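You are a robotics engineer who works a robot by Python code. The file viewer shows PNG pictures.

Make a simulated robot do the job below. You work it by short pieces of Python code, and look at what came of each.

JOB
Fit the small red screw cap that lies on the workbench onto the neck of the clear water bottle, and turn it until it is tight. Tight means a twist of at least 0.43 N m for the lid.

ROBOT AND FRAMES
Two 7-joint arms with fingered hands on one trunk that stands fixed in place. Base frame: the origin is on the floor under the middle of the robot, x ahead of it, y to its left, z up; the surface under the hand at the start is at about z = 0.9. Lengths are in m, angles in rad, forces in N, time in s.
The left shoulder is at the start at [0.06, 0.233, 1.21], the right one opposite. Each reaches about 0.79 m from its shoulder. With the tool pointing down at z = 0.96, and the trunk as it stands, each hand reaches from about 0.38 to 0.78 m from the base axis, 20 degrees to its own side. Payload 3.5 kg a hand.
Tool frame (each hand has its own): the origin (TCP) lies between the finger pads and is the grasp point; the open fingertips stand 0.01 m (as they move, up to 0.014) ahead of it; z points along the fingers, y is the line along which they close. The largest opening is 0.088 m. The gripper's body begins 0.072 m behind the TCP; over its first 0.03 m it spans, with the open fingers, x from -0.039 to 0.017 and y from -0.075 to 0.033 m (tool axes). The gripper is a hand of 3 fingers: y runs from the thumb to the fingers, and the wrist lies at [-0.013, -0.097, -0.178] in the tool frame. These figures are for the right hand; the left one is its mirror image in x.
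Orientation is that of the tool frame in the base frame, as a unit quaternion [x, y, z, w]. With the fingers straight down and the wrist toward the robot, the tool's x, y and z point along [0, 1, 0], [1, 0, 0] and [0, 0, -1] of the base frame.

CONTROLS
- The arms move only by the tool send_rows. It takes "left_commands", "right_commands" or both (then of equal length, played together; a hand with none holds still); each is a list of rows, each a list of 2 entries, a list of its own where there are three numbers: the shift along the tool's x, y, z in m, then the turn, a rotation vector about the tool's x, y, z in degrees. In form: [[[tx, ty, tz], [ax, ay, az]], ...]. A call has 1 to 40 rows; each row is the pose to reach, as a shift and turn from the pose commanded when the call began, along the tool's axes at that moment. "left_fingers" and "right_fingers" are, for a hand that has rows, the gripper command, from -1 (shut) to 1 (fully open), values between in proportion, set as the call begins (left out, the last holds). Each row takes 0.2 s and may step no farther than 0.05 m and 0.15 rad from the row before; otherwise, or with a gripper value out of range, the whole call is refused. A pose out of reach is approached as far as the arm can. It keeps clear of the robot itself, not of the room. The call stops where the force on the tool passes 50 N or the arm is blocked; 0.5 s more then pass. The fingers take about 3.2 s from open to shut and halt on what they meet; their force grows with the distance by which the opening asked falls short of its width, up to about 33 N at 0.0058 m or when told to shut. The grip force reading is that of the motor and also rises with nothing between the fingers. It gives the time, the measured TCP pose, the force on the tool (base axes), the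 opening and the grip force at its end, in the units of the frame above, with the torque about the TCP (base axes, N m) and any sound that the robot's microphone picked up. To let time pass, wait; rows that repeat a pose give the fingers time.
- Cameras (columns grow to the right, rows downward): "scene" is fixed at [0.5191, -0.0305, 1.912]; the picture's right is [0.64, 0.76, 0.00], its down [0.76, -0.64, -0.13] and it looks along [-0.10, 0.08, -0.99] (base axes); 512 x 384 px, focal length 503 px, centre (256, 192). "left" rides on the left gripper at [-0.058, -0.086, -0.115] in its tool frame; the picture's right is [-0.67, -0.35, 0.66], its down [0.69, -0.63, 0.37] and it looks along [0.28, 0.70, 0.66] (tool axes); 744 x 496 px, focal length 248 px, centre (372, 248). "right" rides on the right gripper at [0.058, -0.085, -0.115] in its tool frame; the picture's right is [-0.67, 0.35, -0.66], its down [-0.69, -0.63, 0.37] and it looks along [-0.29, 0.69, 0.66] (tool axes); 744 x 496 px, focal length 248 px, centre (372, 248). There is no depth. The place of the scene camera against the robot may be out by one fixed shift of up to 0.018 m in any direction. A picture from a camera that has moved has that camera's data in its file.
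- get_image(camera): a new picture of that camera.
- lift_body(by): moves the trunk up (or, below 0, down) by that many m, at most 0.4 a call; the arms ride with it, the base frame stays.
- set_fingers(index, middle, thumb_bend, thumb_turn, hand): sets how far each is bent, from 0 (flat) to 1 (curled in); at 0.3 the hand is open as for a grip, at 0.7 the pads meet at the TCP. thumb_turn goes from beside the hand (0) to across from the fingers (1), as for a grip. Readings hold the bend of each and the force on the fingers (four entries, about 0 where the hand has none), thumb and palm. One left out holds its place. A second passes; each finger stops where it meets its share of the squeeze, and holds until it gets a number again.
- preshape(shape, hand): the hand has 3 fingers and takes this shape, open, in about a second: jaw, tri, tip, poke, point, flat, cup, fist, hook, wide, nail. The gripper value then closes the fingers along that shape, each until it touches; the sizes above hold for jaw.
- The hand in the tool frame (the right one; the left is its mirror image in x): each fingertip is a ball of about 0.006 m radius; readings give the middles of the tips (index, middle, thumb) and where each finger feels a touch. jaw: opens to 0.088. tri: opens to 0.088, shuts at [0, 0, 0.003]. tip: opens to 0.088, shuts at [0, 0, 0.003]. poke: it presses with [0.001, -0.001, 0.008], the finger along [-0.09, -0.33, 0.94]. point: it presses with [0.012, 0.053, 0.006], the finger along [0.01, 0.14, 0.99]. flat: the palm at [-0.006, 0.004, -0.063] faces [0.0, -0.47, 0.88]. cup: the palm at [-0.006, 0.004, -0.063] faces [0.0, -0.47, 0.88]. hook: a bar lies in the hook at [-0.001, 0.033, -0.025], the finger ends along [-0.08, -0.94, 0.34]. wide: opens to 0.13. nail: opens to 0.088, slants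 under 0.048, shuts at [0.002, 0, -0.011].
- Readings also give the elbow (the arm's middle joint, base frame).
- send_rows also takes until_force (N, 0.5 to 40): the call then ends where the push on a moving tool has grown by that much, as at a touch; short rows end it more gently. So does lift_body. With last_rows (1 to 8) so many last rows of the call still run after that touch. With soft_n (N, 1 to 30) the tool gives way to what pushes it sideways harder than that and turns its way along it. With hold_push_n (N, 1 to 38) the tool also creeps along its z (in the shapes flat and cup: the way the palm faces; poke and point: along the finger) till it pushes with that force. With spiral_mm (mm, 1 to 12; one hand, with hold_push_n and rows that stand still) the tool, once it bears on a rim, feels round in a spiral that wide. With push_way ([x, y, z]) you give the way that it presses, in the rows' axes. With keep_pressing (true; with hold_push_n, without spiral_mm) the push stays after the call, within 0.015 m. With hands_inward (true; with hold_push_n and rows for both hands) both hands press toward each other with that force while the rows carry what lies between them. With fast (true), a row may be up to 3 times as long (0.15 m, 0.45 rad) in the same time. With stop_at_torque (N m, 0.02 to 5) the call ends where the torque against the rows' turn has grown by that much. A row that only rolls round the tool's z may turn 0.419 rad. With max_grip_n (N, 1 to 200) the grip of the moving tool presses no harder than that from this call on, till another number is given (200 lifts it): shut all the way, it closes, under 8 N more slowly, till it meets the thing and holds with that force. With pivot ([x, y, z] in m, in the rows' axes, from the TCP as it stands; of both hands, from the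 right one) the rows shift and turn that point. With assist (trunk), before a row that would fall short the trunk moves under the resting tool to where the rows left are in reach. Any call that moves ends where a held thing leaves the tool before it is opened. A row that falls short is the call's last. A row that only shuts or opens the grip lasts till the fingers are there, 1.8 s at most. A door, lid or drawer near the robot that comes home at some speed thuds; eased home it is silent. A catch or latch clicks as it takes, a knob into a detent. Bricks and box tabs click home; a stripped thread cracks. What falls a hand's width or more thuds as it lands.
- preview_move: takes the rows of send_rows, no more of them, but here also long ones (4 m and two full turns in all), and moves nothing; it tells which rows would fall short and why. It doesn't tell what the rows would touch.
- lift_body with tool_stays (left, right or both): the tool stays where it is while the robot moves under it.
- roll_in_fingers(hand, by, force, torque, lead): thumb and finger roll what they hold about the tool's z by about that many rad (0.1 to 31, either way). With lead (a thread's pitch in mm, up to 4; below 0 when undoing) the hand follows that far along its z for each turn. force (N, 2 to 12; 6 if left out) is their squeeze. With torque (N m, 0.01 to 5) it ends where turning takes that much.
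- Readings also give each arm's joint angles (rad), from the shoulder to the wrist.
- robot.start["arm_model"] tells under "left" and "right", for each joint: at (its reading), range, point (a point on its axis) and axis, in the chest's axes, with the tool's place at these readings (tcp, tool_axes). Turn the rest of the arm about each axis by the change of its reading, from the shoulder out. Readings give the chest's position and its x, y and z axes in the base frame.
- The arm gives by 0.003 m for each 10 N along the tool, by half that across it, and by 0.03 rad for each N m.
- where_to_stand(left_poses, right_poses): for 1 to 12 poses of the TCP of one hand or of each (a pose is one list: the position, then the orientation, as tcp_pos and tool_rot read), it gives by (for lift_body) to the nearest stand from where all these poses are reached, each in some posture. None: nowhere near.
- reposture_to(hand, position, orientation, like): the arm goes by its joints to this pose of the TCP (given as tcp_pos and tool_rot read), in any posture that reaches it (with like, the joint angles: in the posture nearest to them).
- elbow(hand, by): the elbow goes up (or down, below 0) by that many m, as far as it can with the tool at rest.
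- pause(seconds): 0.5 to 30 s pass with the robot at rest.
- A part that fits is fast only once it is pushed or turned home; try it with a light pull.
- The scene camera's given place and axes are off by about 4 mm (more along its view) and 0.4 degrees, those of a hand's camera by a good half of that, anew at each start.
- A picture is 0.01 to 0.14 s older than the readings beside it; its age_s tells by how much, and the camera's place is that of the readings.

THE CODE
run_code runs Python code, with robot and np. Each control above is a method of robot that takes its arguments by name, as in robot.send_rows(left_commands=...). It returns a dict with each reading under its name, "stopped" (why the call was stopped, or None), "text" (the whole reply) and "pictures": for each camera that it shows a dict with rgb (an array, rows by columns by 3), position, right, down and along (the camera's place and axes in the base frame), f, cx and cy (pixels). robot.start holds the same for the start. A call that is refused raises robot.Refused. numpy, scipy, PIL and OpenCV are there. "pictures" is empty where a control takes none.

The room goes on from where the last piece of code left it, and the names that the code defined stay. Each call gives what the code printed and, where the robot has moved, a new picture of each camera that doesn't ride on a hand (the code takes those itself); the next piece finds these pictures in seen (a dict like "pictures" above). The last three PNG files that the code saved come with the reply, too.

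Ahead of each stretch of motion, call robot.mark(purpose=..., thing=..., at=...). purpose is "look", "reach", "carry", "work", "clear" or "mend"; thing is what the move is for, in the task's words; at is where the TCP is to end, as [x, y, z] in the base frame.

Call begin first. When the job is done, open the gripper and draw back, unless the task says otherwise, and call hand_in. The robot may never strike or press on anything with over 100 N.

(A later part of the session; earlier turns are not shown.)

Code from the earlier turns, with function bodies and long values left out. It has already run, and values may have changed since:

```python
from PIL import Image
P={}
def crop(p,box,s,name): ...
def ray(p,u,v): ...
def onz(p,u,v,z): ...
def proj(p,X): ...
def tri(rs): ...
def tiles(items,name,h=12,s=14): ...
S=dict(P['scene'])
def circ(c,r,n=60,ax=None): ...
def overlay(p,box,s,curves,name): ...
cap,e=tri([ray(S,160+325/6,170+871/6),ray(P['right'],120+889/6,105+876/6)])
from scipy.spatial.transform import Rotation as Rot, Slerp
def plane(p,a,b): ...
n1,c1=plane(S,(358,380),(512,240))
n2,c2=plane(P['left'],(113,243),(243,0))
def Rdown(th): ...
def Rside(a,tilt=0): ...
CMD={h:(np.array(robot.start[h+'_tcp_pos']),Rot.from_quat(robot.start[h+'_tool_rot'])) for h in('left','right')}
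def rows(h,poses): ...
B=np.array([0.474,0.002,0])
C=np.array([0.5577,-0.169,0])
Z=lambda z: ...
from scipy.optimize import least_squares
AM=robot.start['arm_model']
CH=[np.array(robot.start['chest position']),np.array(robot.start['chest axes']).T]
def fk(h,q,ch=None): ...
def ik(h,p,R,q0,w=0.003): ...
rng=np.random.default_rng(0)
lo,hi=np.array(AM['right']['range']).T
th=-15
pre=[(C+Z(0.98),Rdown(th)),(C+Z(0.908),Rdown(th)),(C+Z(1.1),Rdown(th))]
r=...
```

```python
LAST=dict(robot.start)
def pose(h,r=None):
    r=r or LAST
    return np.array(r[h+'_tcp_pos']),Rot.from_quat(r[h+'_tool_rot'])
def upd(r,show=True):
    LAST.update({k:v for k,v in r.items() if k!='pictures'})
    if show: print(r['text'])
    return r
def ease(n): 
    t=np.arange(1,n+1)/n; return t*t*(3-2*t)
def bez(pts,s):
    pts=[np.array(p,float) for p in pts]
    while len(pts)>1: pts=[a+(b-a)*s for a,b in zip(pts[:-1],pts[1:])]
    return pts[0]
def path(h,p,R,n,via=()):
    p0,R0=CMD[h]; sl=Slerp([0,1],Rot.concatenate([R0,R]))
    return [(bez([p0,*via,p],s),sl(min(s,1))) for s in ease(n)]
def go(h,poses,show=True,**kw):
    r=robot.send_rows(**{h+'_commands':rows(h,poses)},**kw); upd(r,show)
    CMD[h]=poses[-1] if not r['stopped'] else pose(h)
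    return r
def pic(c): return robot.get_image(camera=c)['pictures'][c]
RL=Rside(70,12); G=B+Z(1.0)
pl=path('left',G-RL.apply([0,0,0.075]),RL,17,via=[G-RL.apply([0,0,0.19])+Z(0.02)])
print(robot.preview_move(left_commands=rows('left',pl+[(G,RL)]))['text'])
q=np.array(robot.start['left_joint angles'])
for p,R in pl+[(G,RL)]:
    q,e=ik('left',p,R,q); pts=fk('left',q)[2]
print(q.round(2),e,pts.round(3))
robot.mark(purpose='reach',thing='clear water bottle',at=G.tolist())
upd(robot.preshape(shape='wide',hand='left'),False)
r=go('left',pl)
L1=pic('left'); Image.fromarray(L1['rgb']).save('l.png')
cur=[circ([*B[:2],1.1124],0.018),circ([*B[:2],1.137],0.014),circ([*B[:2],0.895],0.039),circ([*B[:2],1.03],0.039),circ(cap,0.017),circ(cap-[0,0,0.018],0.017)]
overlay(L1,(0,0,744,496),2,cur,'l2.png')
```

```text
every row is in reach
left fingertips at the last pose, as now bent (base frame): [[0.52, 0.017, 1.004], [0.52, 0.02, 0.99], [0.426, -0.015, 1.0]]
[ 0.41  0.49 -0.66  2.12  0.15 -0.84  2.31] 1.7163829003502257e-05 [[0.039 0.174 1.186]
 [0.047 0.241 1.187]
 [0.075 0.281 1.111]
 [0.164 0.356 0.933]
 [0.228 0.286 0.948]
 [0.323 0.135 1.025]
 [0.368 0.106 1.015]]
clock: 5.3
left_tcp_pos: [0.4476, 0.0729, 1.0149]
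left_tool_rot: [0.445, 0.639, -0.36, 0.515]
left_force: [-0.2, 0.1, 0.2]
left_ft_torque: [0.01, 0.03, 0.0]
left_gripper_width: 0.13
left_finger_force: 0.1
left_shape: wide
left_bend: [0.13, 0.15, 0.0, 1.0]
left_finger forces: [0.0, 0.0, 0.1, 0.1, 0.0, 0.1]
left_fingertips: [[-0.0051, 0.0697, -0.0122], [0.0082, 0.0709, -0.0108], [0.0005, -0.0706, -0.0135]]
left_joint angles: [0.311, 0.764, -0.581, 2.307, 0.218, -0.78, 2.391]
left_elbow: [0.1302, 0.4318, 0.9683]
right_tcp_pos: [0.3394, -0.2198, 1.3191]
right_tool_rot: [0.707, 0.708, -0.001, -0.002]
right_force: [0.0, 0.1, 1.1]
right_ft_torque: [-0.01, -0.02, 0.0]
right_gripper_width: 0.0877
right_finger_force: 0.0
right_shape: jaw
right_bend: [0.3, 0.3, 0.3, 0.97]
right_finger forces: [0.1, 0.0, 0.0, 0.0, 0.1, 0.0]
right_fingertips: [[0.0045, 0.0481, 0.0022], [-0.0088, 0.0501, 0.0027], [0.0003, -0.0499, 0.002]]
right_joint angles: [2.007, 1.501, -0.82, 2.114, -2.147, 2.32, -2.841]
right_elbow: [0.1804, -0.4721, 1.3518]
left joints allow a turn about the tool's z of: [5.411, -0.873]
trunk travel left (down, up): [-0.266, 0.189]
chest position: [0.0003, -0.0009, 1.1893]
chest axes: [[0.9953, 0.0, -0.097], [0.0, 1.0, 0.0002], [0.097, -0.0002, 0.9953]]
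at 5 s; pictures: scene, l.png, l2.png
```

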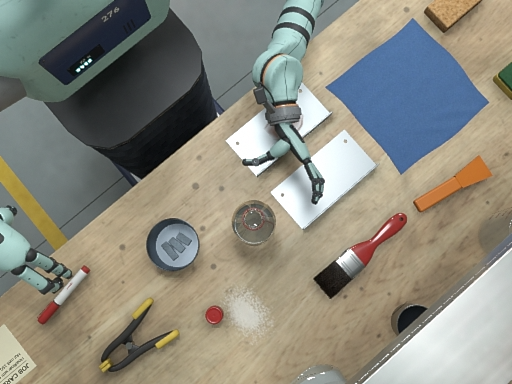

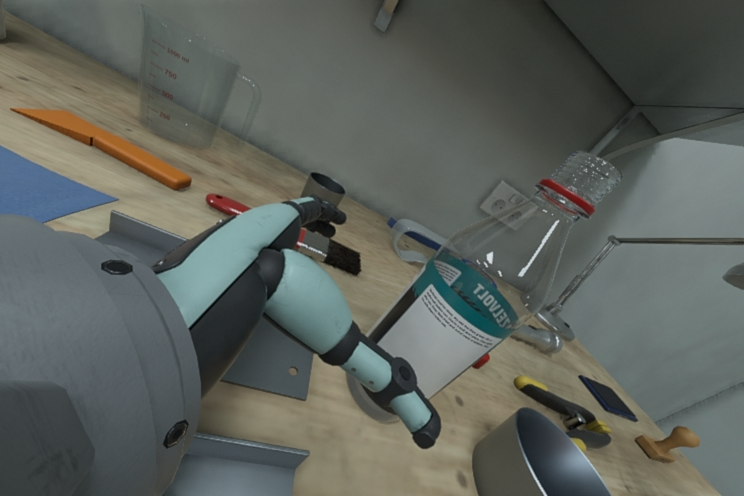

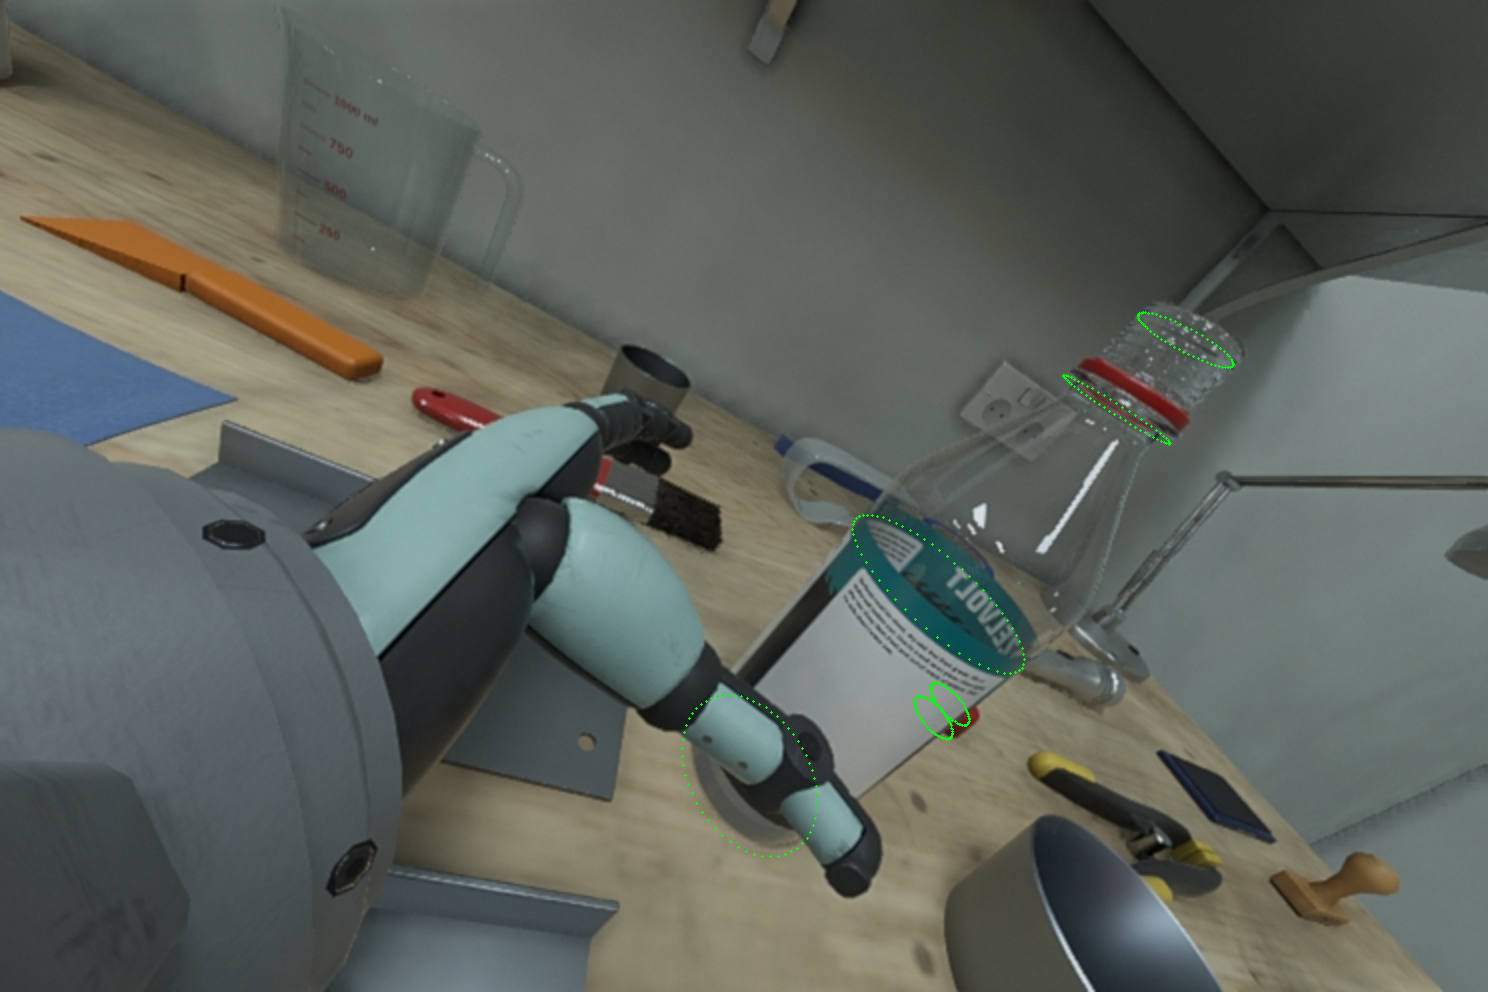

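```python
def tips(h,r=None):
    r=r or LAST; p,R=pose(h,r); return p+R.apply(np.array(r[h+'_fingertips']))
print(proj(L1,tips('left')))
S1=dict(seen['scene']);S1['position']=S['position']
print(proj(S1,tips('left')))
overlay(L1,(290,130,650,460),3,[tips('left')],'l.png')
overlay(S1,(220,140,340,260),8,[tips('left'),circ([*B[:2],1.045],0.039)],'s.png')
print('ring',tri([ray(S,160+560/6,170+294/6),ray(P['right'],120+366/6,105+233/6),ray(L1,1133/2,396/2)]))
X,e=tri([ray(S,173.5,244.5),ray(P['right'],201.5,290)]);print('tin',X,e,27/503*(1.912-X[2]))
print('clamp',onz(S,177,333,0.905),onz(S,151,299,0.905))
```

```text
[[343.74170111 218.86582836]
 [333.9378041  230.87079622]
 [431.26534042 429.0959823 ]]
[[311.39081128 198.94777036]
 [311.54262847 199.40573034]
 [243.75509395 159.91123637]]
ring (array([0.4735993 , 0.00116291, 1.11684856]), [np.float64(0.0020244604573216285), np.float64(0.0019922076039137577), np.float64(0.0012121234337601058)])
tin [ 0.40281051 -0.13849113  0.9380504 ] [np.float64(0.0021440881520262303), np.float64(0.002144088152026204)] 0.05227960070602686
clamp [ 0.53739899 -0.24680729  0.905     ] [ 0.45391815 -0.24493968  0.905     ]
at 5 s; pictures: l.png, s.png
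```

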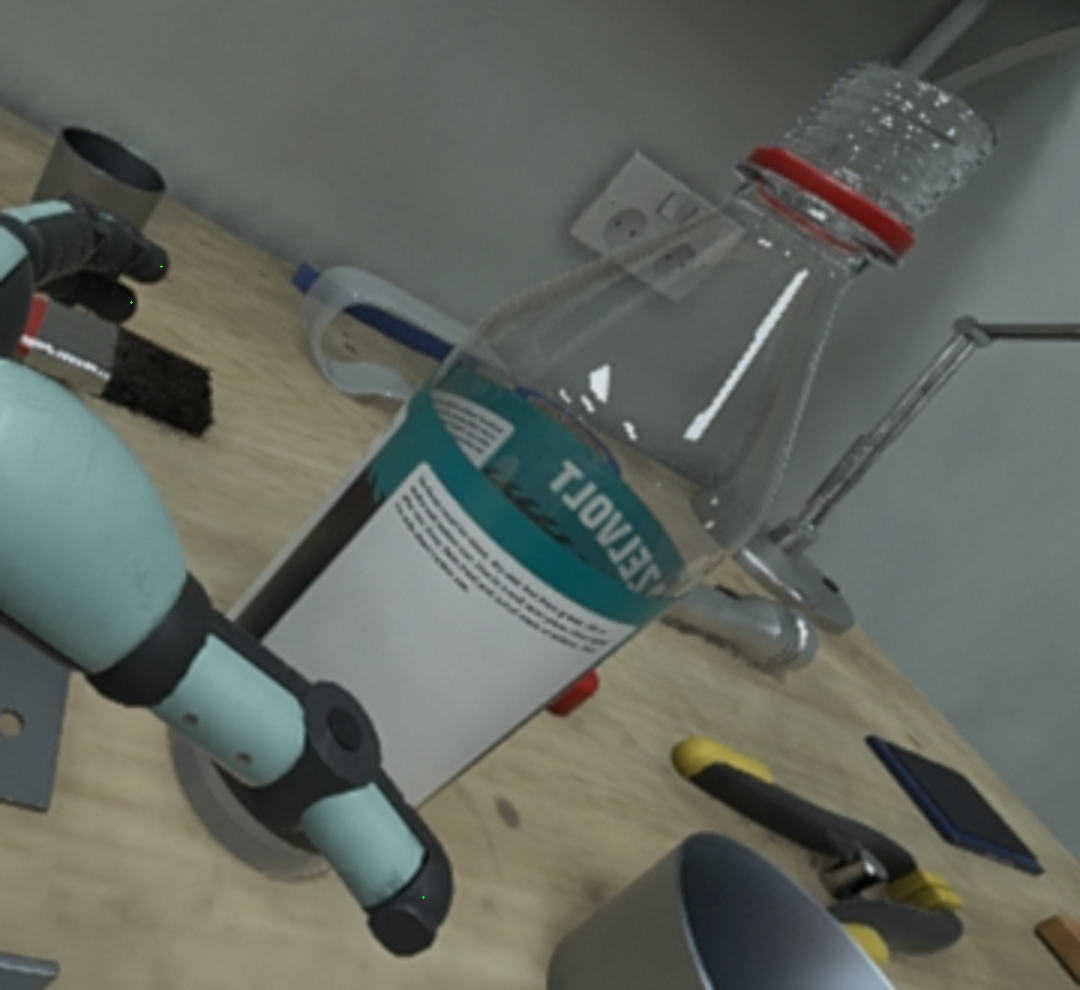

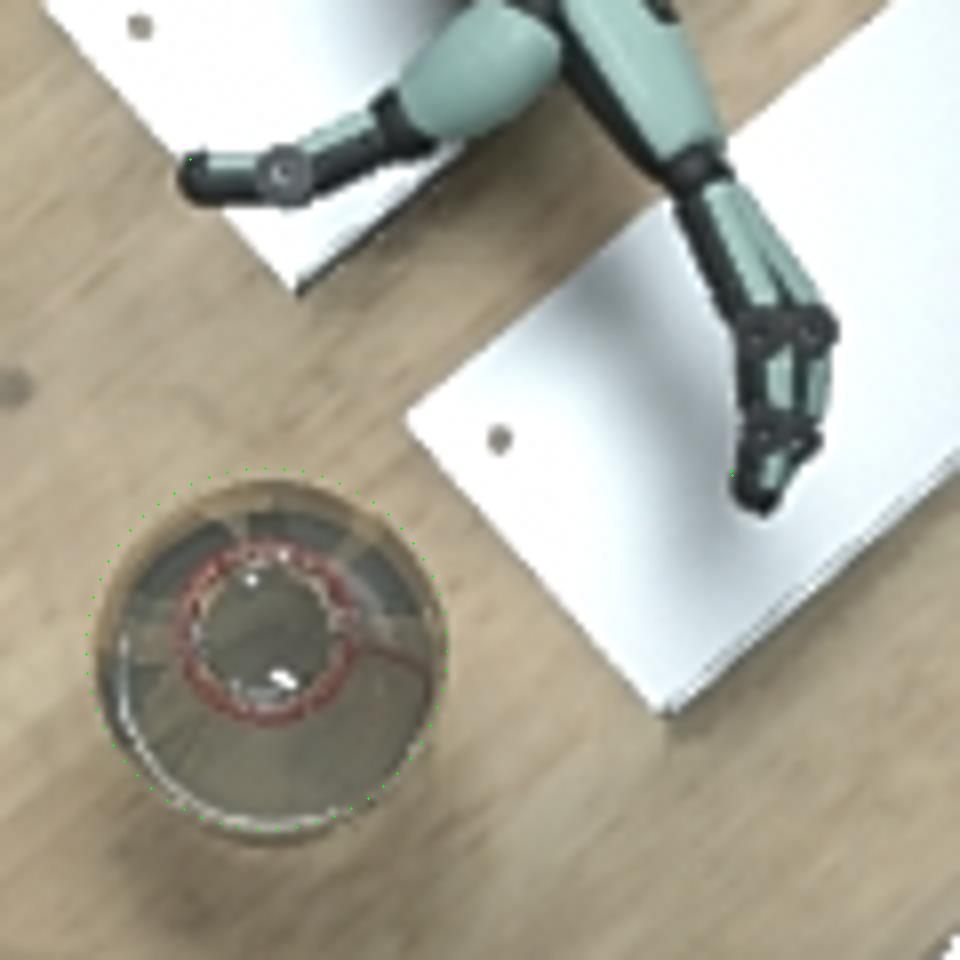

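```python
it=[]
for p,h in [(P['right'],'right'),(P['left'],'left'),(S,'right'),(S,'left')]:
    for uv in proj(p,tips(h,robot.start)): it.append((p,round(uv[0],1),round(uv[1],1)))
def bright(p,g=0.6):
    q=dict(p);q['rgb']=(255*(p['rgb']/255.)**g).astype(np.uint8);return q
tiles([(bright(p),u,v) for p,u,v in it],'t.png',h=20,s=8)
```

```text
at 5 s; pictures: t.png
```

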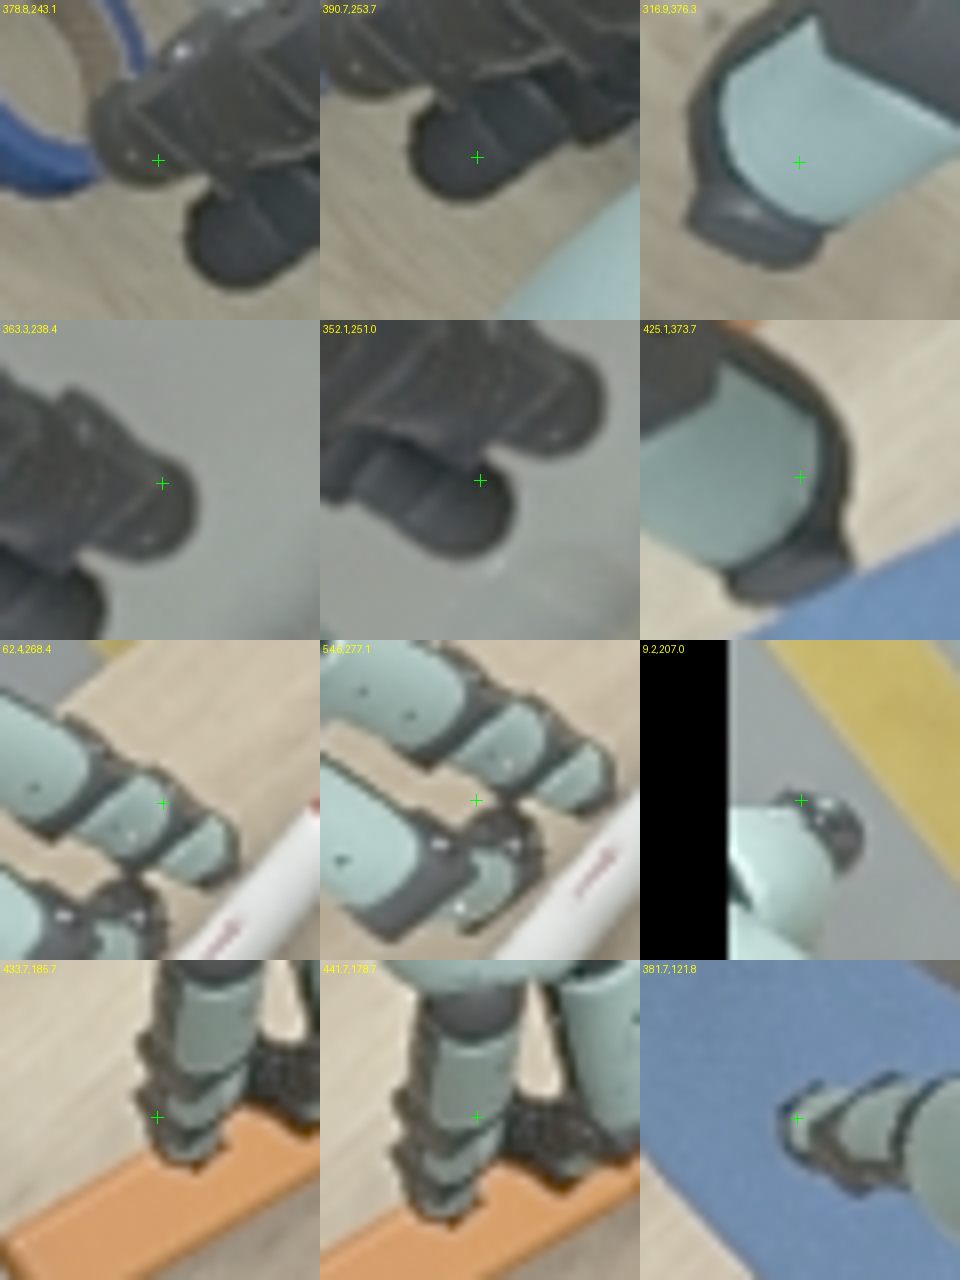

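```python
IM={'S0':('scene',P['scene']),'L0':('left',P['left']),'R0':('right',P['right']),'L1':('left',L1)}
tl0,tr0,tl1=tips('left',robot.start),tips('right',robot.start),tips('left')
KN=[('R0',tr0[0],(376.9,239.5),1.5),('R0',tr0[1],(388.9,252.9),1.2),('L0',tl0[0],(361.2,241.6),1.2),('L0',tl0[1],(349.9,254.4),1.2),
('S0',tr0[1],(58,282.5),1.5),('S0',tr0[2],(12.8,211.5),1.5),('S0',tl0[0],(437.6,188.6),1.5),('S0',tl0[2],(383.6,123.3),1.5),
('S0',tl1[0],(120+755/8,140+487/8),1),('S0',tl1[2],(120+205/8,140+180/8),1),
('L1',tl1[0],(290+148/3,130+264/3),1.5),('L1',tl1[1],(290+117/3,130+302/3),1.5),('L1',tl1[2],(424.3,436.3),3)]
OB={'h1':{'S0':(282.5,195),'R0':(113.3,187.3),'L0':(648.8,366),'L1':(293.6,370.8)},
'h2':{'S0':(345.5,141.1),'R0':(5.6,103.2),'L0':(539.9,427)},
'b1':{'S0':(313.7,279),'R0':(220,174),'L0':(577,253)},
'b2':{'S0':(330.3,298.5),'R0':(236,163.5),'L0':(552,235.5)},
'pc':{'S0':(270.6,192),'R0':(109.2,199.2),'L0':(678,374.5),'L1':(305.6,399.5)},
'ring':{'S0':(160+560/6,170+294/6),'R0':(120+366/6,105+233/6),'L1':(290+826/3,130+207/3)},
'cap':{'S0':(160+325/6,170+871/6),'R0':(120+889/6,105+876/6)},
'k1':{'S0':(160+320/6,170+579/6),'R0':(120+593/6,105+917/6),'L1':(290+507/3,130+812/3)},
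}
def adj(p,x):
    A=np.c_[p['right'],p['down'],p['along']]; A2=A@Rot.from_rotvec(x[3:]).as_matrix()
    q=dict(p);q['position']=p['position']+A@x[:3];q['right'],q['down'],q['along']=A2.T;return q
CI={'scene':0,'left':1,'right':2}
def bundle():
    names=list(OB); X0=[tri([ray(IM[i][1],*uv) for i,uv in OB[n].items()])[0] for n in names]
    sig=np.r_[[0.009]*3,[0.006]*3,([0.0025]*3+[0.004]*3)*2]
    ims=list(IM)
    def f(x):
        c=x[:18].reshape(3,6);X=x[18:18+3*len(names)].reshape(-1,3);d=x[18+3*len(names):].reshape(-1,6)
        cams={i:adj(IM[i][1],c[CI[IM[i][0]]]+d[k]) for k,i in enumerate(ims)}
        r=[x[:18]/sig,(d/np.r_[[0.0005]*3,[0.002]*3]).ravel()]
        for i,Xk,uv,s in KN: r.append((proj(cams[i],Xk)-uv)/s)
        for n,Xn in zip(names,X):
            for i,uv in OB[n].items(): r.append((proj(cams[i],Xn)-uv)/(1.2 if n[0]=='b' else 0.5))
        return np.concatenate(r)
    s=least_squares(f,np.r_[np.zeros(18),np.ravel(X0),np.zeros(6*len(ims))],loss='soft_l1',x_scale=0.003)
    print('rms',np.sqrt(np.mean(s.fun**2)),np.abs(s.fun).max())
    c=s.x[:18].reshape(3,6);print(c.round(4))
    X=dict(zip(names,s.x[18:18+3*len(names)].reshape(-1,3)))
    for n in X: print(n,X[n].round(4))
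    return {k:c[i] for k,i in CI.items()},X
CAL,PT=bundle()
b=PT['ring']
cur=[circ(b,0.0175),circ([*b[:2],1.139],0.014),circ([*b[:2],0.895],0.038),circ([*b[:2],1.03],0.038),circ(PT['cap'],0.017),circ(PT['cap']-[0,0,0.018],0.017)]
overlay(adj(L1,CAL['left']),(290,130,650,460),3,cur+[tl1],'l.png')
overlay(adj(P['right'],CAL['right']),(120,105,300,275),6,cur,'r.png')
```

```text
rms 12.854727750472971 99.04770444571284
[[-0.0049 -0.0023  0.0006 -0.0039  0.0032  0.0056]
 [ 0.0012 -0.0019  0.0002 -0.0021  0.0053  0.0045]
 [ 0.0013  0.0008 -0.0018  0.0007  0.      0.003 ]]
h1 [0.4611 0.0865 0.9024]
h2 [0.4613 0.2568 0.9021]
b1 [0.6274 0.0231 0.9049]
b2 [0.6759 0.0237 0.9105]
pc [0.4413 0.072  0.9021]
ring [4.7150e-01 1.1000e-03 1.1188e+00]
cap [ 0.553  -0.1686  0.917 ]
k1 [ 0.48   -0.1112  0.8991]
at 5 s; pictures: l.png, r.png
```

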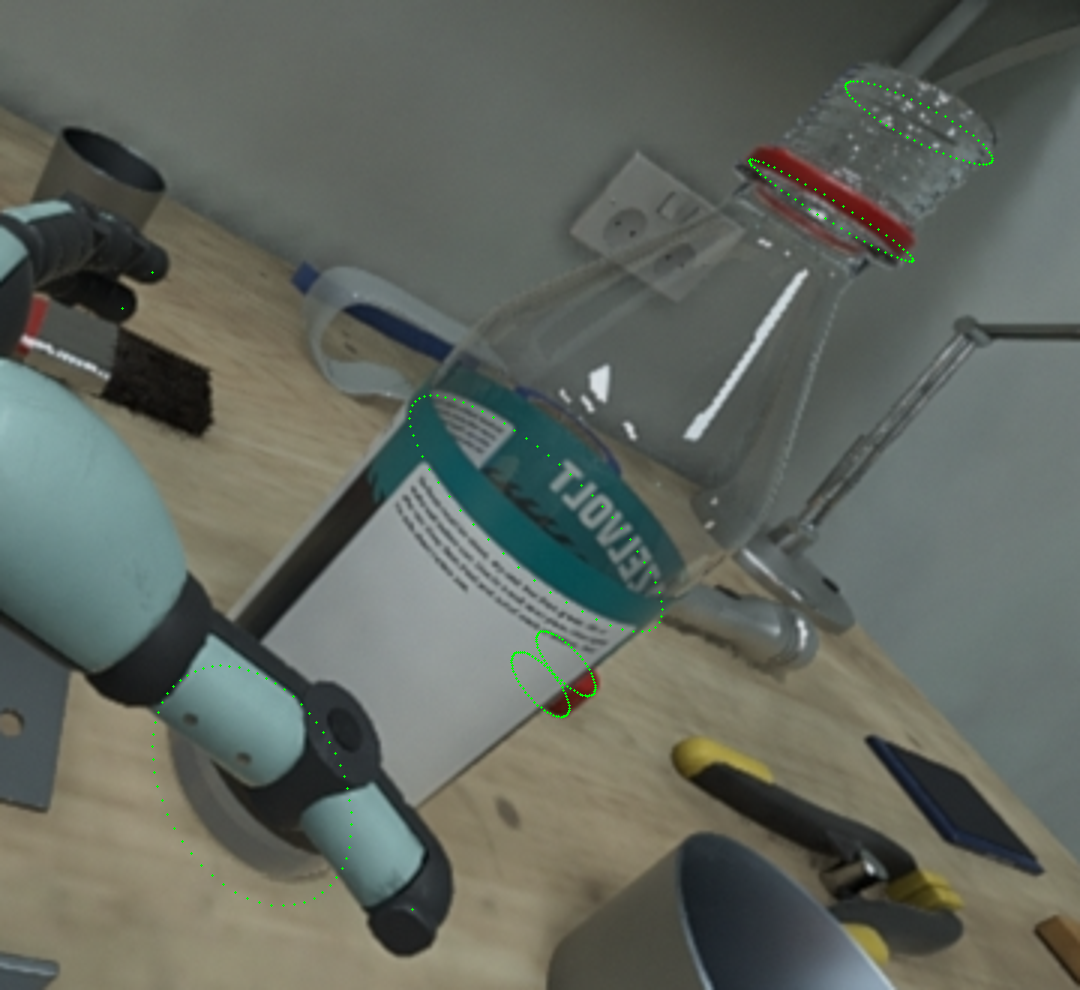

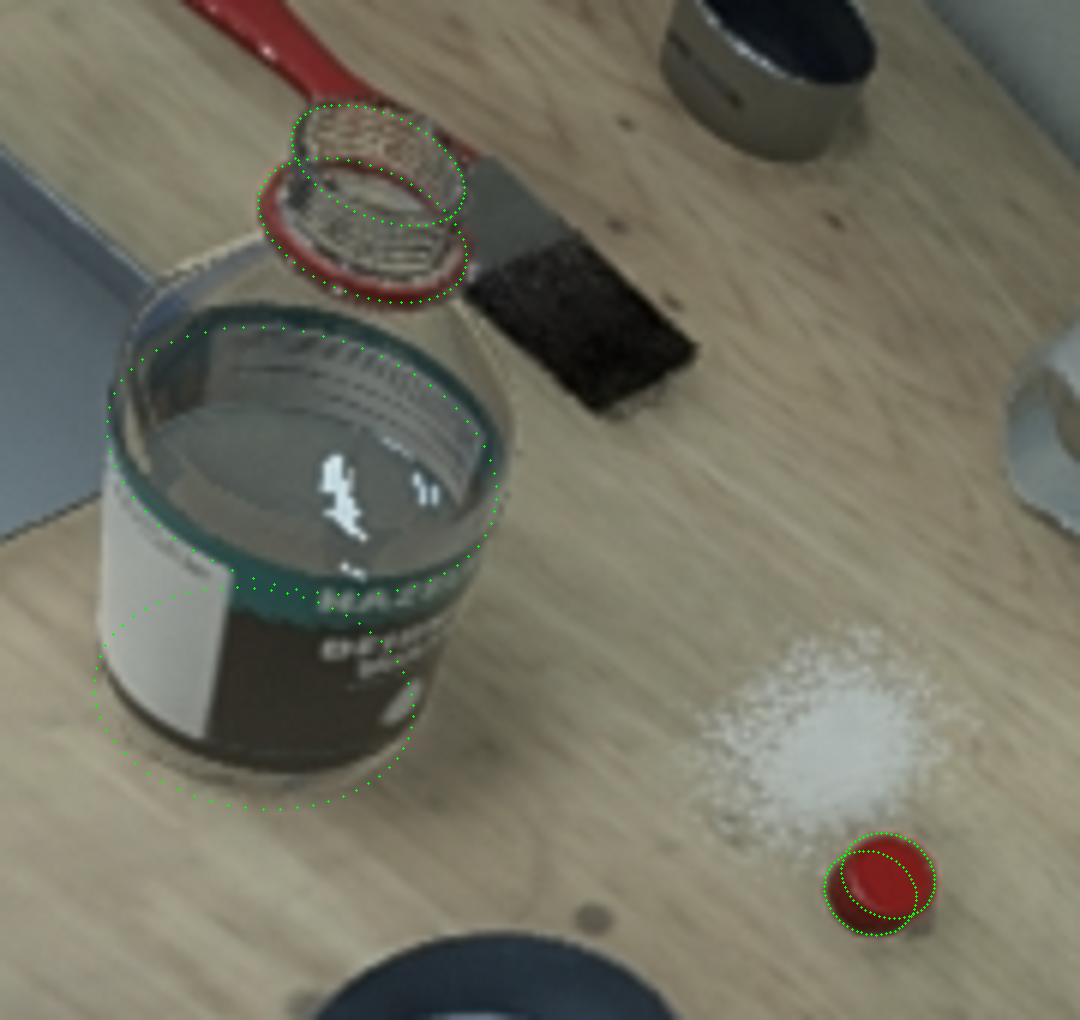

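```python
KN[8]=('S0',tl1[0],(220+755/8,140+487/8),1); KN[9]=('S0',tl1[2],(220+205/8,140+180/8),1)
CAL,PT=bundle()
```

```text
rms 0.5103585300582976 2.0201060623221756
[[-0.0043 -0.0018  0.0013 -0.0031  0.0015  0.0052]
 [ 0.0012 -0.0015 -0.0003 -0.0026  0.0071  0.0034]
 [ 0.0014  0.0008 -0.0021  0.0001 -0.0003  0.002 ]]
h1 [0.4601 0.0858 0.9028]
h2 [0.4601 0.2559 0.9025]
b1 [0.6261 0.0225 0.9055]
b2 [0.6745 0.0232 0.911 ]
pc [0.4402 0.0713 0.9026]
ring [4.707e-01 7.000e-04 1.119e+00]
cap [ 0.5519 -0.169   0.9179]
k1 [ 0.4789 -0.1117  0.8998]
at 5 s; pictures: none, as the robot has not moved
```

```python
B=np.r_[PT['ring'][:2],0]; C=np.r_[PT['cap'][:2],0]
G=B+Z(1.0)+RL.apply([0,0,0.001])
robot.mark(purpose='reach',thing='clear water bottle',at=G.tolist())
r=go('left',path('left',G,RL,7),show=False,left_fingers=0.6)
print(r['stopped'],r['left_force'],r['left_finger forces'],r['left_gripper_width'],r['left_fingertips'])
if not r['stopped'] and max(r['left_finger forces'])<0.8:
    r=go('left',[(G,RL)],left_fingers=-1,max_grip_n=22)
L2=pic('left'); Image.fromarray(L2['rgb']).save('l.png')
crop(pic('right'),(60,85,260,275),5,'r.png')
```

```text
None [-0.5, 1.1, 0.6] [0.0, 0.1, 0.1, 0.2, 0.1, 0.0] 0.1028 [[-0.0049, 0.0561, -0.0025], [0.0086, 0.0587, -0.0012], [0.0001, -0.0572, -0.0022]]
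clock: 9.3
left_tcp_pos: [0.4691, 0.0023, 1.0]
left_tool_rot: [0.445, 0.639, -0.36, 0.515]
left_force: [0.3, 0.1, -0.1]
left_mean force: [0.05, -0.21, 0.06]
left_ft_torque: [-0.03, 0.04, 0.01]
left_gripper_width: 0.0688
left_finger_force: 21.9
left_shape: wide
left_bend: [0.41, 0.41, 0.37, 0.99]
left_finger forces: [12.0, 6.8, 0.0, 0.0, 19.0, 0.0]
left_fingertips: [[-0.0049, 0.0365, 0.004], [0.0104, 0.038, 0.0031], [-0.0002, -0.0391, 0.0025]]
left_touch: [[-0.0048, 0.0333, 0.0012], [0.0094, 0.0344, 0.003], [0.0001, -0.0364, 0.0033]]
left_joint angles: [0.421, 0.518, -0.695, 2.147, 0.12, -0.86, 2.374]
left_elbow: [0.1659, 0.3621, 0.9375]
right_tcp_pos: [0.3393, -0.2201, 1.3191]
right_tool_rot: [0.707, 0.708, -0.001, -0.002]
right_force: [0.9, 0.4, 0.2]
right_mean force: [0.28, 0.08, 0.24]
right_ft_torque: [0.02, -0.01, -0.03]
right_gripper_width: 0.0877
right_finger_force: 0.0
right_shape: jaw
right_bend: [0.3, 0.3, 0.3, 0.97]
right_finger forces: [0.1, 0.0, 0.0, 0.1, 0.1, 0.0]
right_fingertips: [[0.0045, 0.0481, 0.0022], [-0.0088, 0.0501, 0.0027], [0.0003, -0.0499, 0.002]]
right_joint angles: [2.007, 1.501, -0.82, 2.114, -2.147, 2.32, -2.841]
right_elbow: [0.1804, -0.4721, 1.3518]
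left joints allow a turn about the tool's z of: [5.236, -1.222]
trunk travel left (down, up): [-0.266, 0.189]
chest position: [0.0004, -0.0012, 1.1893]
chest axes: [[0.9953, 0.0001, -0.0971], [0.0, 1.0, 0.0004], [0.0971, -0.0004, 0.9953]]
at 9 s; pictures: scene, l.png, r.png
```

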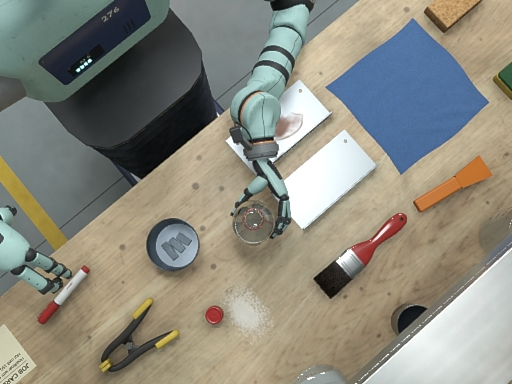

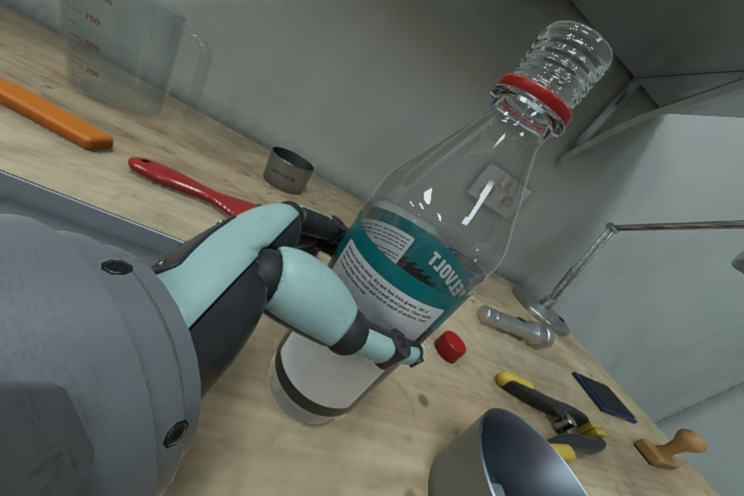

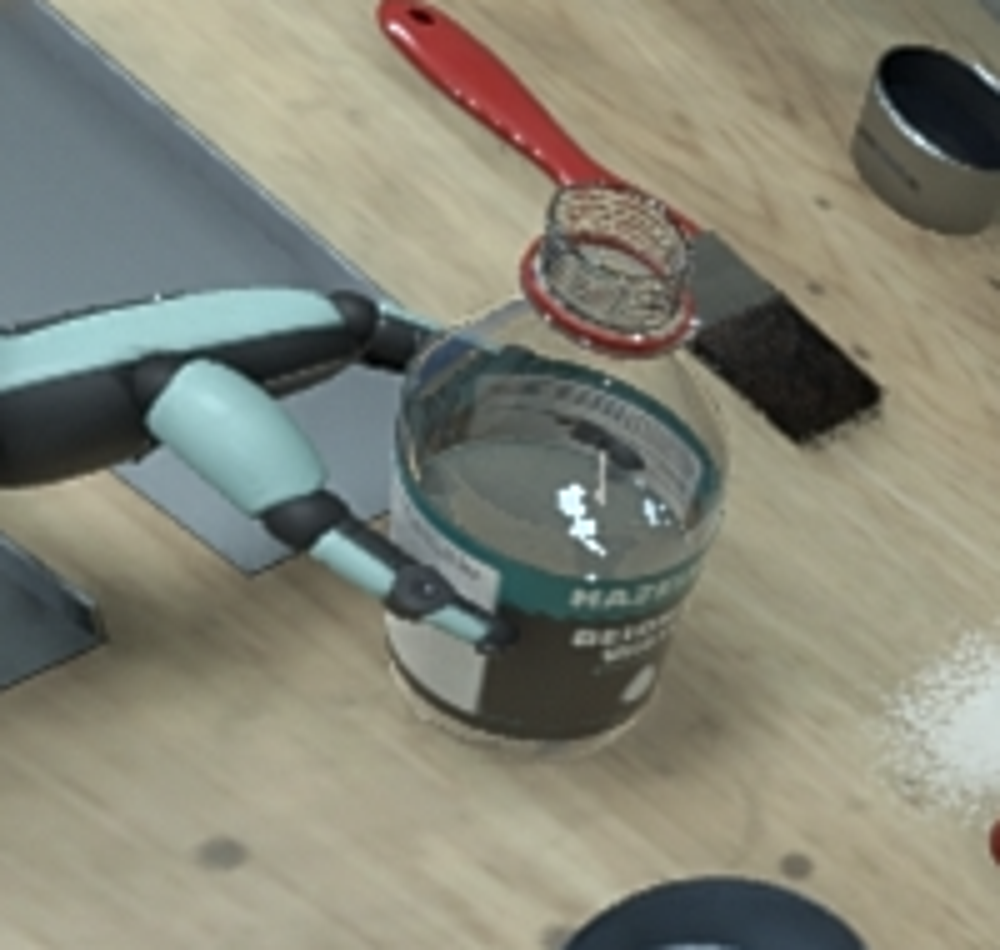

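```python
RP=Rdown(15)
robot.mark(purpose='reach',thing='small red screw cap',at=(C+Z(0.915)).tolist())
pl=path('right',C+Z(0.95),RP,16,via=[C+np.array([-0.01,-0.01,1.10])])
print(robot.preview_move(right_commands=rows('right',pl+[(C+Z(0.914),RP)]))['text'])
r=go('right',pl,right_fingers=0.3)
R3=pic('right');L3=pic('left'); tr3=tips('right')
cur=[circ(PT['cap'],0.017),circ(PT['cap']-[0,0,0.018],0.017),tr3]
Image.fromarray(R3['rgb']).save('r0.png')
overlay(bright(adj(R3,CAL['right']),0.8),(250,240,410,400),6,cur,'r.png')
overlay(bright(adj(L3,CAL['left']),0.8),(410,270,530,390),8,cur,'l.png')
```

```text
every row is in reach
right fingertips at the last pose, as now bent (base frame): [[0.598, -0.152, 0.914], [0.602, -0.165, 0.913], [0.503, -0.182, 0.915]]
clock: 13.4
left_tcp_pos: [0.4692, 0.0023, 1.0002]
left_tool_rot: [0.445, 0.639, -0.36, 0.515]
left_force: [0.8, 0.0, 0.7]
left_ft_torque: [0.0, 0.02, -0.02]
left_gripper_width: 0.0685
left_finger_force: 22.4
left_shape: wide
left_bend: [0.41, 0.41, 0.37, 0.99]
left_finger forces: [13.4, 7.0, 0.0, 0.0, 19.8, 0.0]
left_fingertips: [[-0.0049, 0.0365, 0.004], [0.0104, 0.038, 0.0031], [-0.0002, -0.0391, 0.0025]]
left_touch: [[-0.005, 0.0346, 0.0028], [0.0077, 0.0347, 0.0029], [-0.0002, -0.0361, 0.0033]]
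left_joint angles: [0.422, 0.518, -0.693, 2.152, 0.122, -0.866, 2.374]
left_elbow: [0.1648, 0.3614, 0.9376]
right_tcp_pos: [0.5508, -0.1684, 0.9511]
right_tool_rot: [0.609, 0.793, 0.002, -0.001]
right_force: [0.2, -0.2, -0.1]
right_ft_torque: [0.01, 0.02, 0.03]
right_gripper_width: 0.0571
right_finger_force: 0.1
right_shape: jaw
right_bend: [0.44, 0.44, 0.44, 0.99]
right_finger forces: [0.1, 0.0, 0.0, 0.1, 0.0, 0.0]
right_fingertips: [[0.0045, 0.0352, 0.0038], [-0.0088, 0.0349, 0.0039], [-0.0002, -0.0347, 0.0022]]
right_joint angles: [1.22, 1.047, -1.168, 1.824, -2.545, 1.215, -2.553]
right_elbow: [0.2849, -0.4352, 1.1618]
right joints allow a turn about the tool's z of: [2.967, -0.349]
trunk travel left (down, up): [-0.266, 0.189]
chest position: [0.0017, -0.0003, 1.1901]
chest axes: [[0.9951, 0.0, -0.0988], [0.0, 1.0, 0.0003], [0.0988, -0.0003, 0.9951]]
at 13 s; pictures: scene, r0.png, r.png, l.png
```

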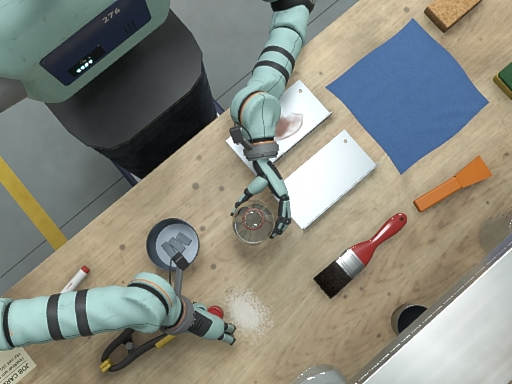

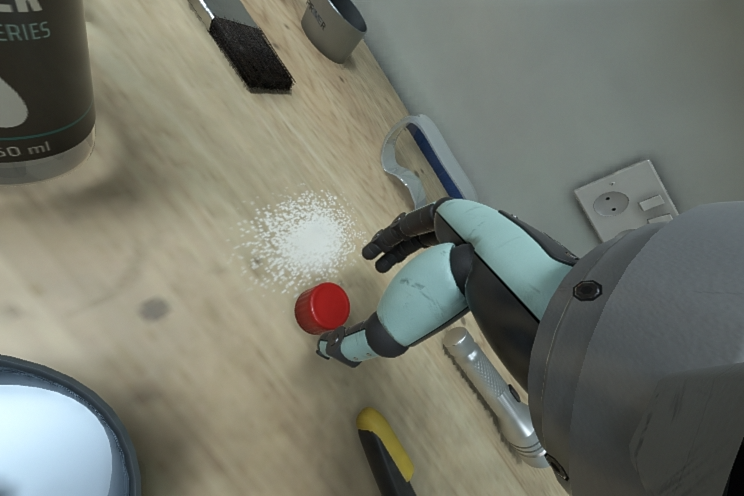

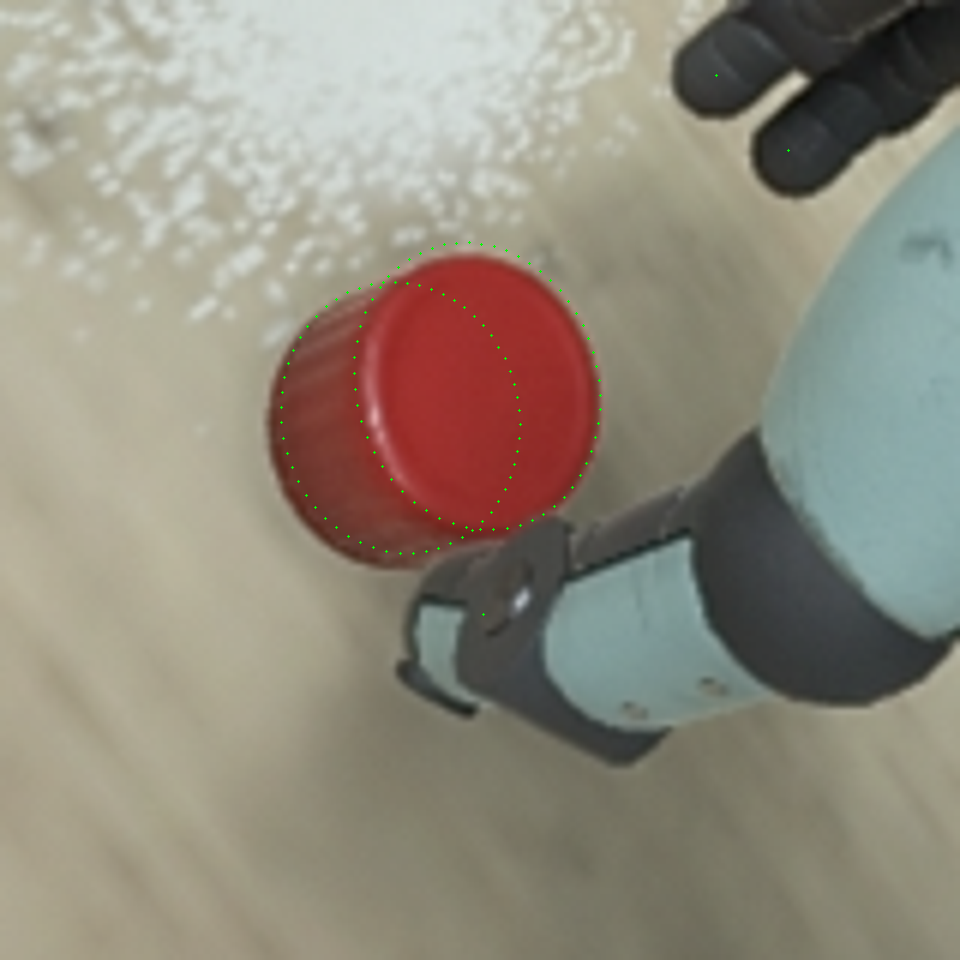

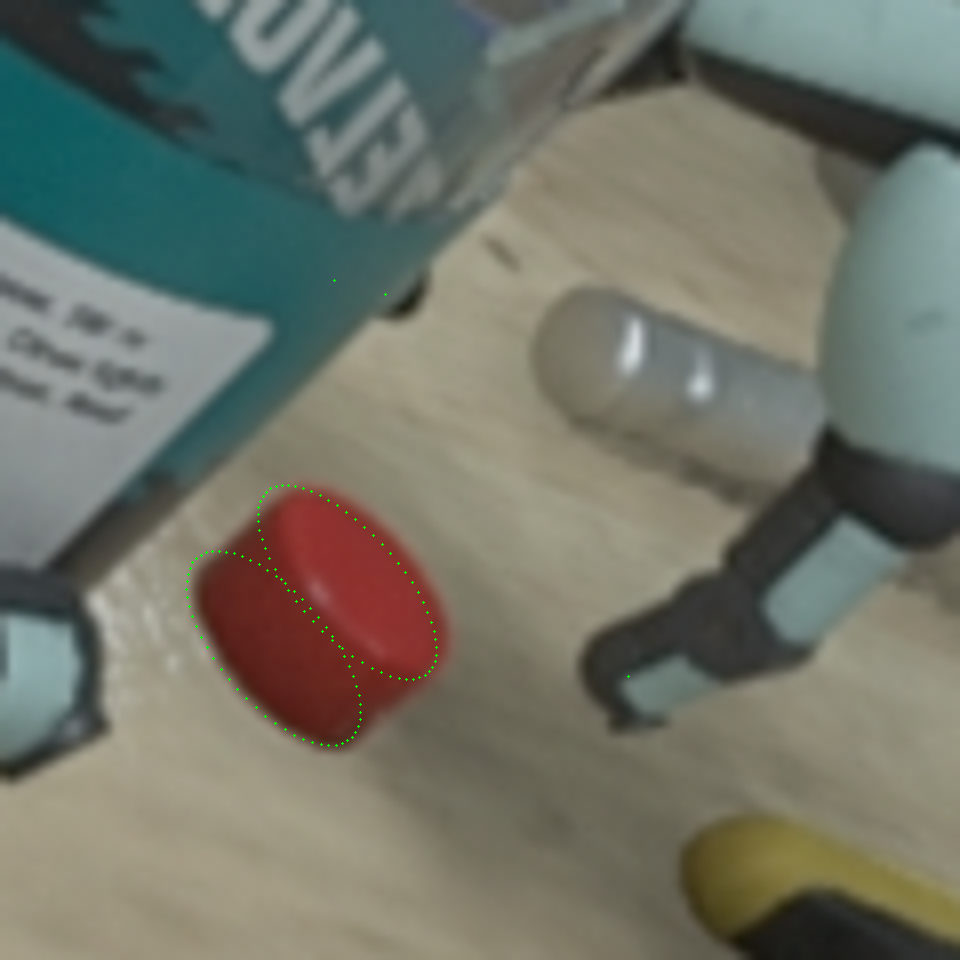

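```python
import cv2
from scipy.spatial import ConvexHull
def redness(p):
    a=p['rgb'].astype(float); return (a[...,0]-a[...,1])/(a[...,0]+a[...,1]+10)
def redcontour(p,box,th=0.22,s=4):
    m=redness(p)[box[1]:box[3],box[0]:box[2]]
    m=cv2.resize(m,None,fx=s,fy=s,interpolation=cv2.INTER_CUBIC)>th
    cs,_=cv2.findContours(m.astype(np.uint8),cv2.RETR_EXTERNAL,cv2.CHAIN_APPROX_NONE)
    c=max(cs,key=cv2.contourArea)[:,0,:]
    return (c+0.5)/s+np.array(box[:2])
def hulld(p,X,pts):
    eq=ConvexHull(proj(p,X)).equations
    return (pts@eq[:,:2].T+eq[:,2]).max(1)
cR=redcontour(R3,(280,270,360,345))[::6]; cL=redcontour(L3,(425,320,480,375))[::4]
aR,aL=adj(R3,CAL['right']),adj(L3,CAL['left'])
def capm(c,r,h,ax=(0,0,1.)):
    ax=np.array(ax)/np.linalg.norm(ax);c=np.array(c)
    return np.vstack([circ(c,r,ax=ax),circ(c+ax*(h-0.0015),r,ax=ax),circ(c+ax*h,r-0.0015,ax=ax)])
s=least_squares(lambda x:np.r_[hulld(aR,capm(x[:3],x[3],x[4]),cR),hulld(aL,capm(x[:3],x[3],x[4]),cL),(x[2]-0.9)/0.0003],[*C[:2],0.9,0.017,0.019],x_scale=0.001,loss='soft_l1')
print(s.x.round(4),np.std(s.fun)); CAPR,CAPH=s.x[3:]
C=np.r_[s.x[:2],0]
assert np.linalg.norm(C[:2]-PT['cap'][:2])<0.004
CMD['right']=pose('right')
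g=C+Z(0.914)+RP.apply([0.001,0,0])
robot.mark(purpose='reach',thing='small red screw cap',at=g.tolist())
r=go('right',path('right',g,RP,5),show=False,right_fingers=0.1)
print(r['stopped'],r['right_tcp_pos'],r['right_force'],r['right_finger forces'])
if not r['stopped'] and max(r['right_finger forces'])<0.8:
    r=go('right',[(g,RP)],right_fingers=-1,max_grip_n=15)
R4=pic('right');L4=pic('left');tr4=tips('right')
cur=[capm(s.x[:3],CAPR,CAPH),tr4]
overlay(bright(adj(R4,CAL['right']),0.8),(270,220,430,380),6,cur,'r.png')
overlay(bright(adj(L4,CAL['left']),0.8),(410,280,530,400),8,cur,'l.png')
```

```text
[ 0.5495 -0.1691  0.9002  0.0162  0.0221] 0.5511161024514651
None [0.5495, -0.1689, 0.9154] [0.7, 0.3, 0.2] [0.1, 0.0, 0.0, 0.1, 0.1, 0.0]
clock: 16.5
left_tcp_pos: [0.4693, 0.0021, 1.0001]
left_tool_rot: [0.444, 0.638, -0.359, 0.516]
left_force: [1.3, -0.9, -0.8]
left_mean force: [0.33, -0.19, 0.65]
left_ft_torque: [-0.02, -0.03, -0.01]
left_gripper_width: 0.0665
left_finger_force: 22.3
left_shape: wide
left_bend: [0.42, 0.41, 0.4, 0.99]
left_finger forces: [13.1, 6.9, 0.1, 0.1, 19.9, 0.1]
left_fingertips: [[-0.0049, 0.0365, 0.004], [0.0104, 0.038, 0.0031], [-0.0002, -0.0391, 0.0025]]
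left_touch: [[-0.0048, 0.0347, 0.0029], [0.0086, 0.0343, 0.0026], [0.0002, -0.0357, 0.0029]]
left_joint angles: [0.421, 0.517, -0.693, 2.152, 0.119, -0.867, 2.374]
left_elbow: [0.1647, 0.363, 0.9378]
right_tcp_pos: [0.5494, -0.1689, 0.9154]
right_tool_rot: [0.61, 0.792, -0.002, 0.003]
right_force: [0.1, -0.9, -0.3]
right_mean force: [0.08, -0.34, 0.07]
right_ft_torque: [0.0, 0.01, 0.0]
right_gripper_width: 0.0264
right_finger_force: 14.9
right_shape: jaw
right_bend: [0.59, 0.58, 0.57, 1.0]
right_finger forces: [9.4, 5.0, 0.1, 0.1, 14.3, 0.0]
right_fingertips: [[0.0053, 0.0179, 0.0032], [-0.0108, 0.0195, 0.0023], [0.0002, -0.022, 0.002]]
right_touch: [[0.0039, 0.0151, 0.0024], [-0.0082, 0.0161, 0.0029], [-0.0005, -0.017, 0.0023]]
right_joint angles: [1.168, 1.007, -1.199, 1.792, -2.615, 1.171, -2.513]
right_elbow: [0.2852, -0.4276, 1.1428]
right joints allow a turn about the tool's z of: [2.793, -0.349]
trunk travel left (down, up): [-0.266, 0.189]
chest position: [0.0017, -0.0004, 1.19]
chest axes: [[0.9951, 0.0, -0.0989], [0.0, 1.0, 0.0004], [0.0989, -0.0004, 0.9951]]
at 17 s; pictures: scene, r.png, l.png
```

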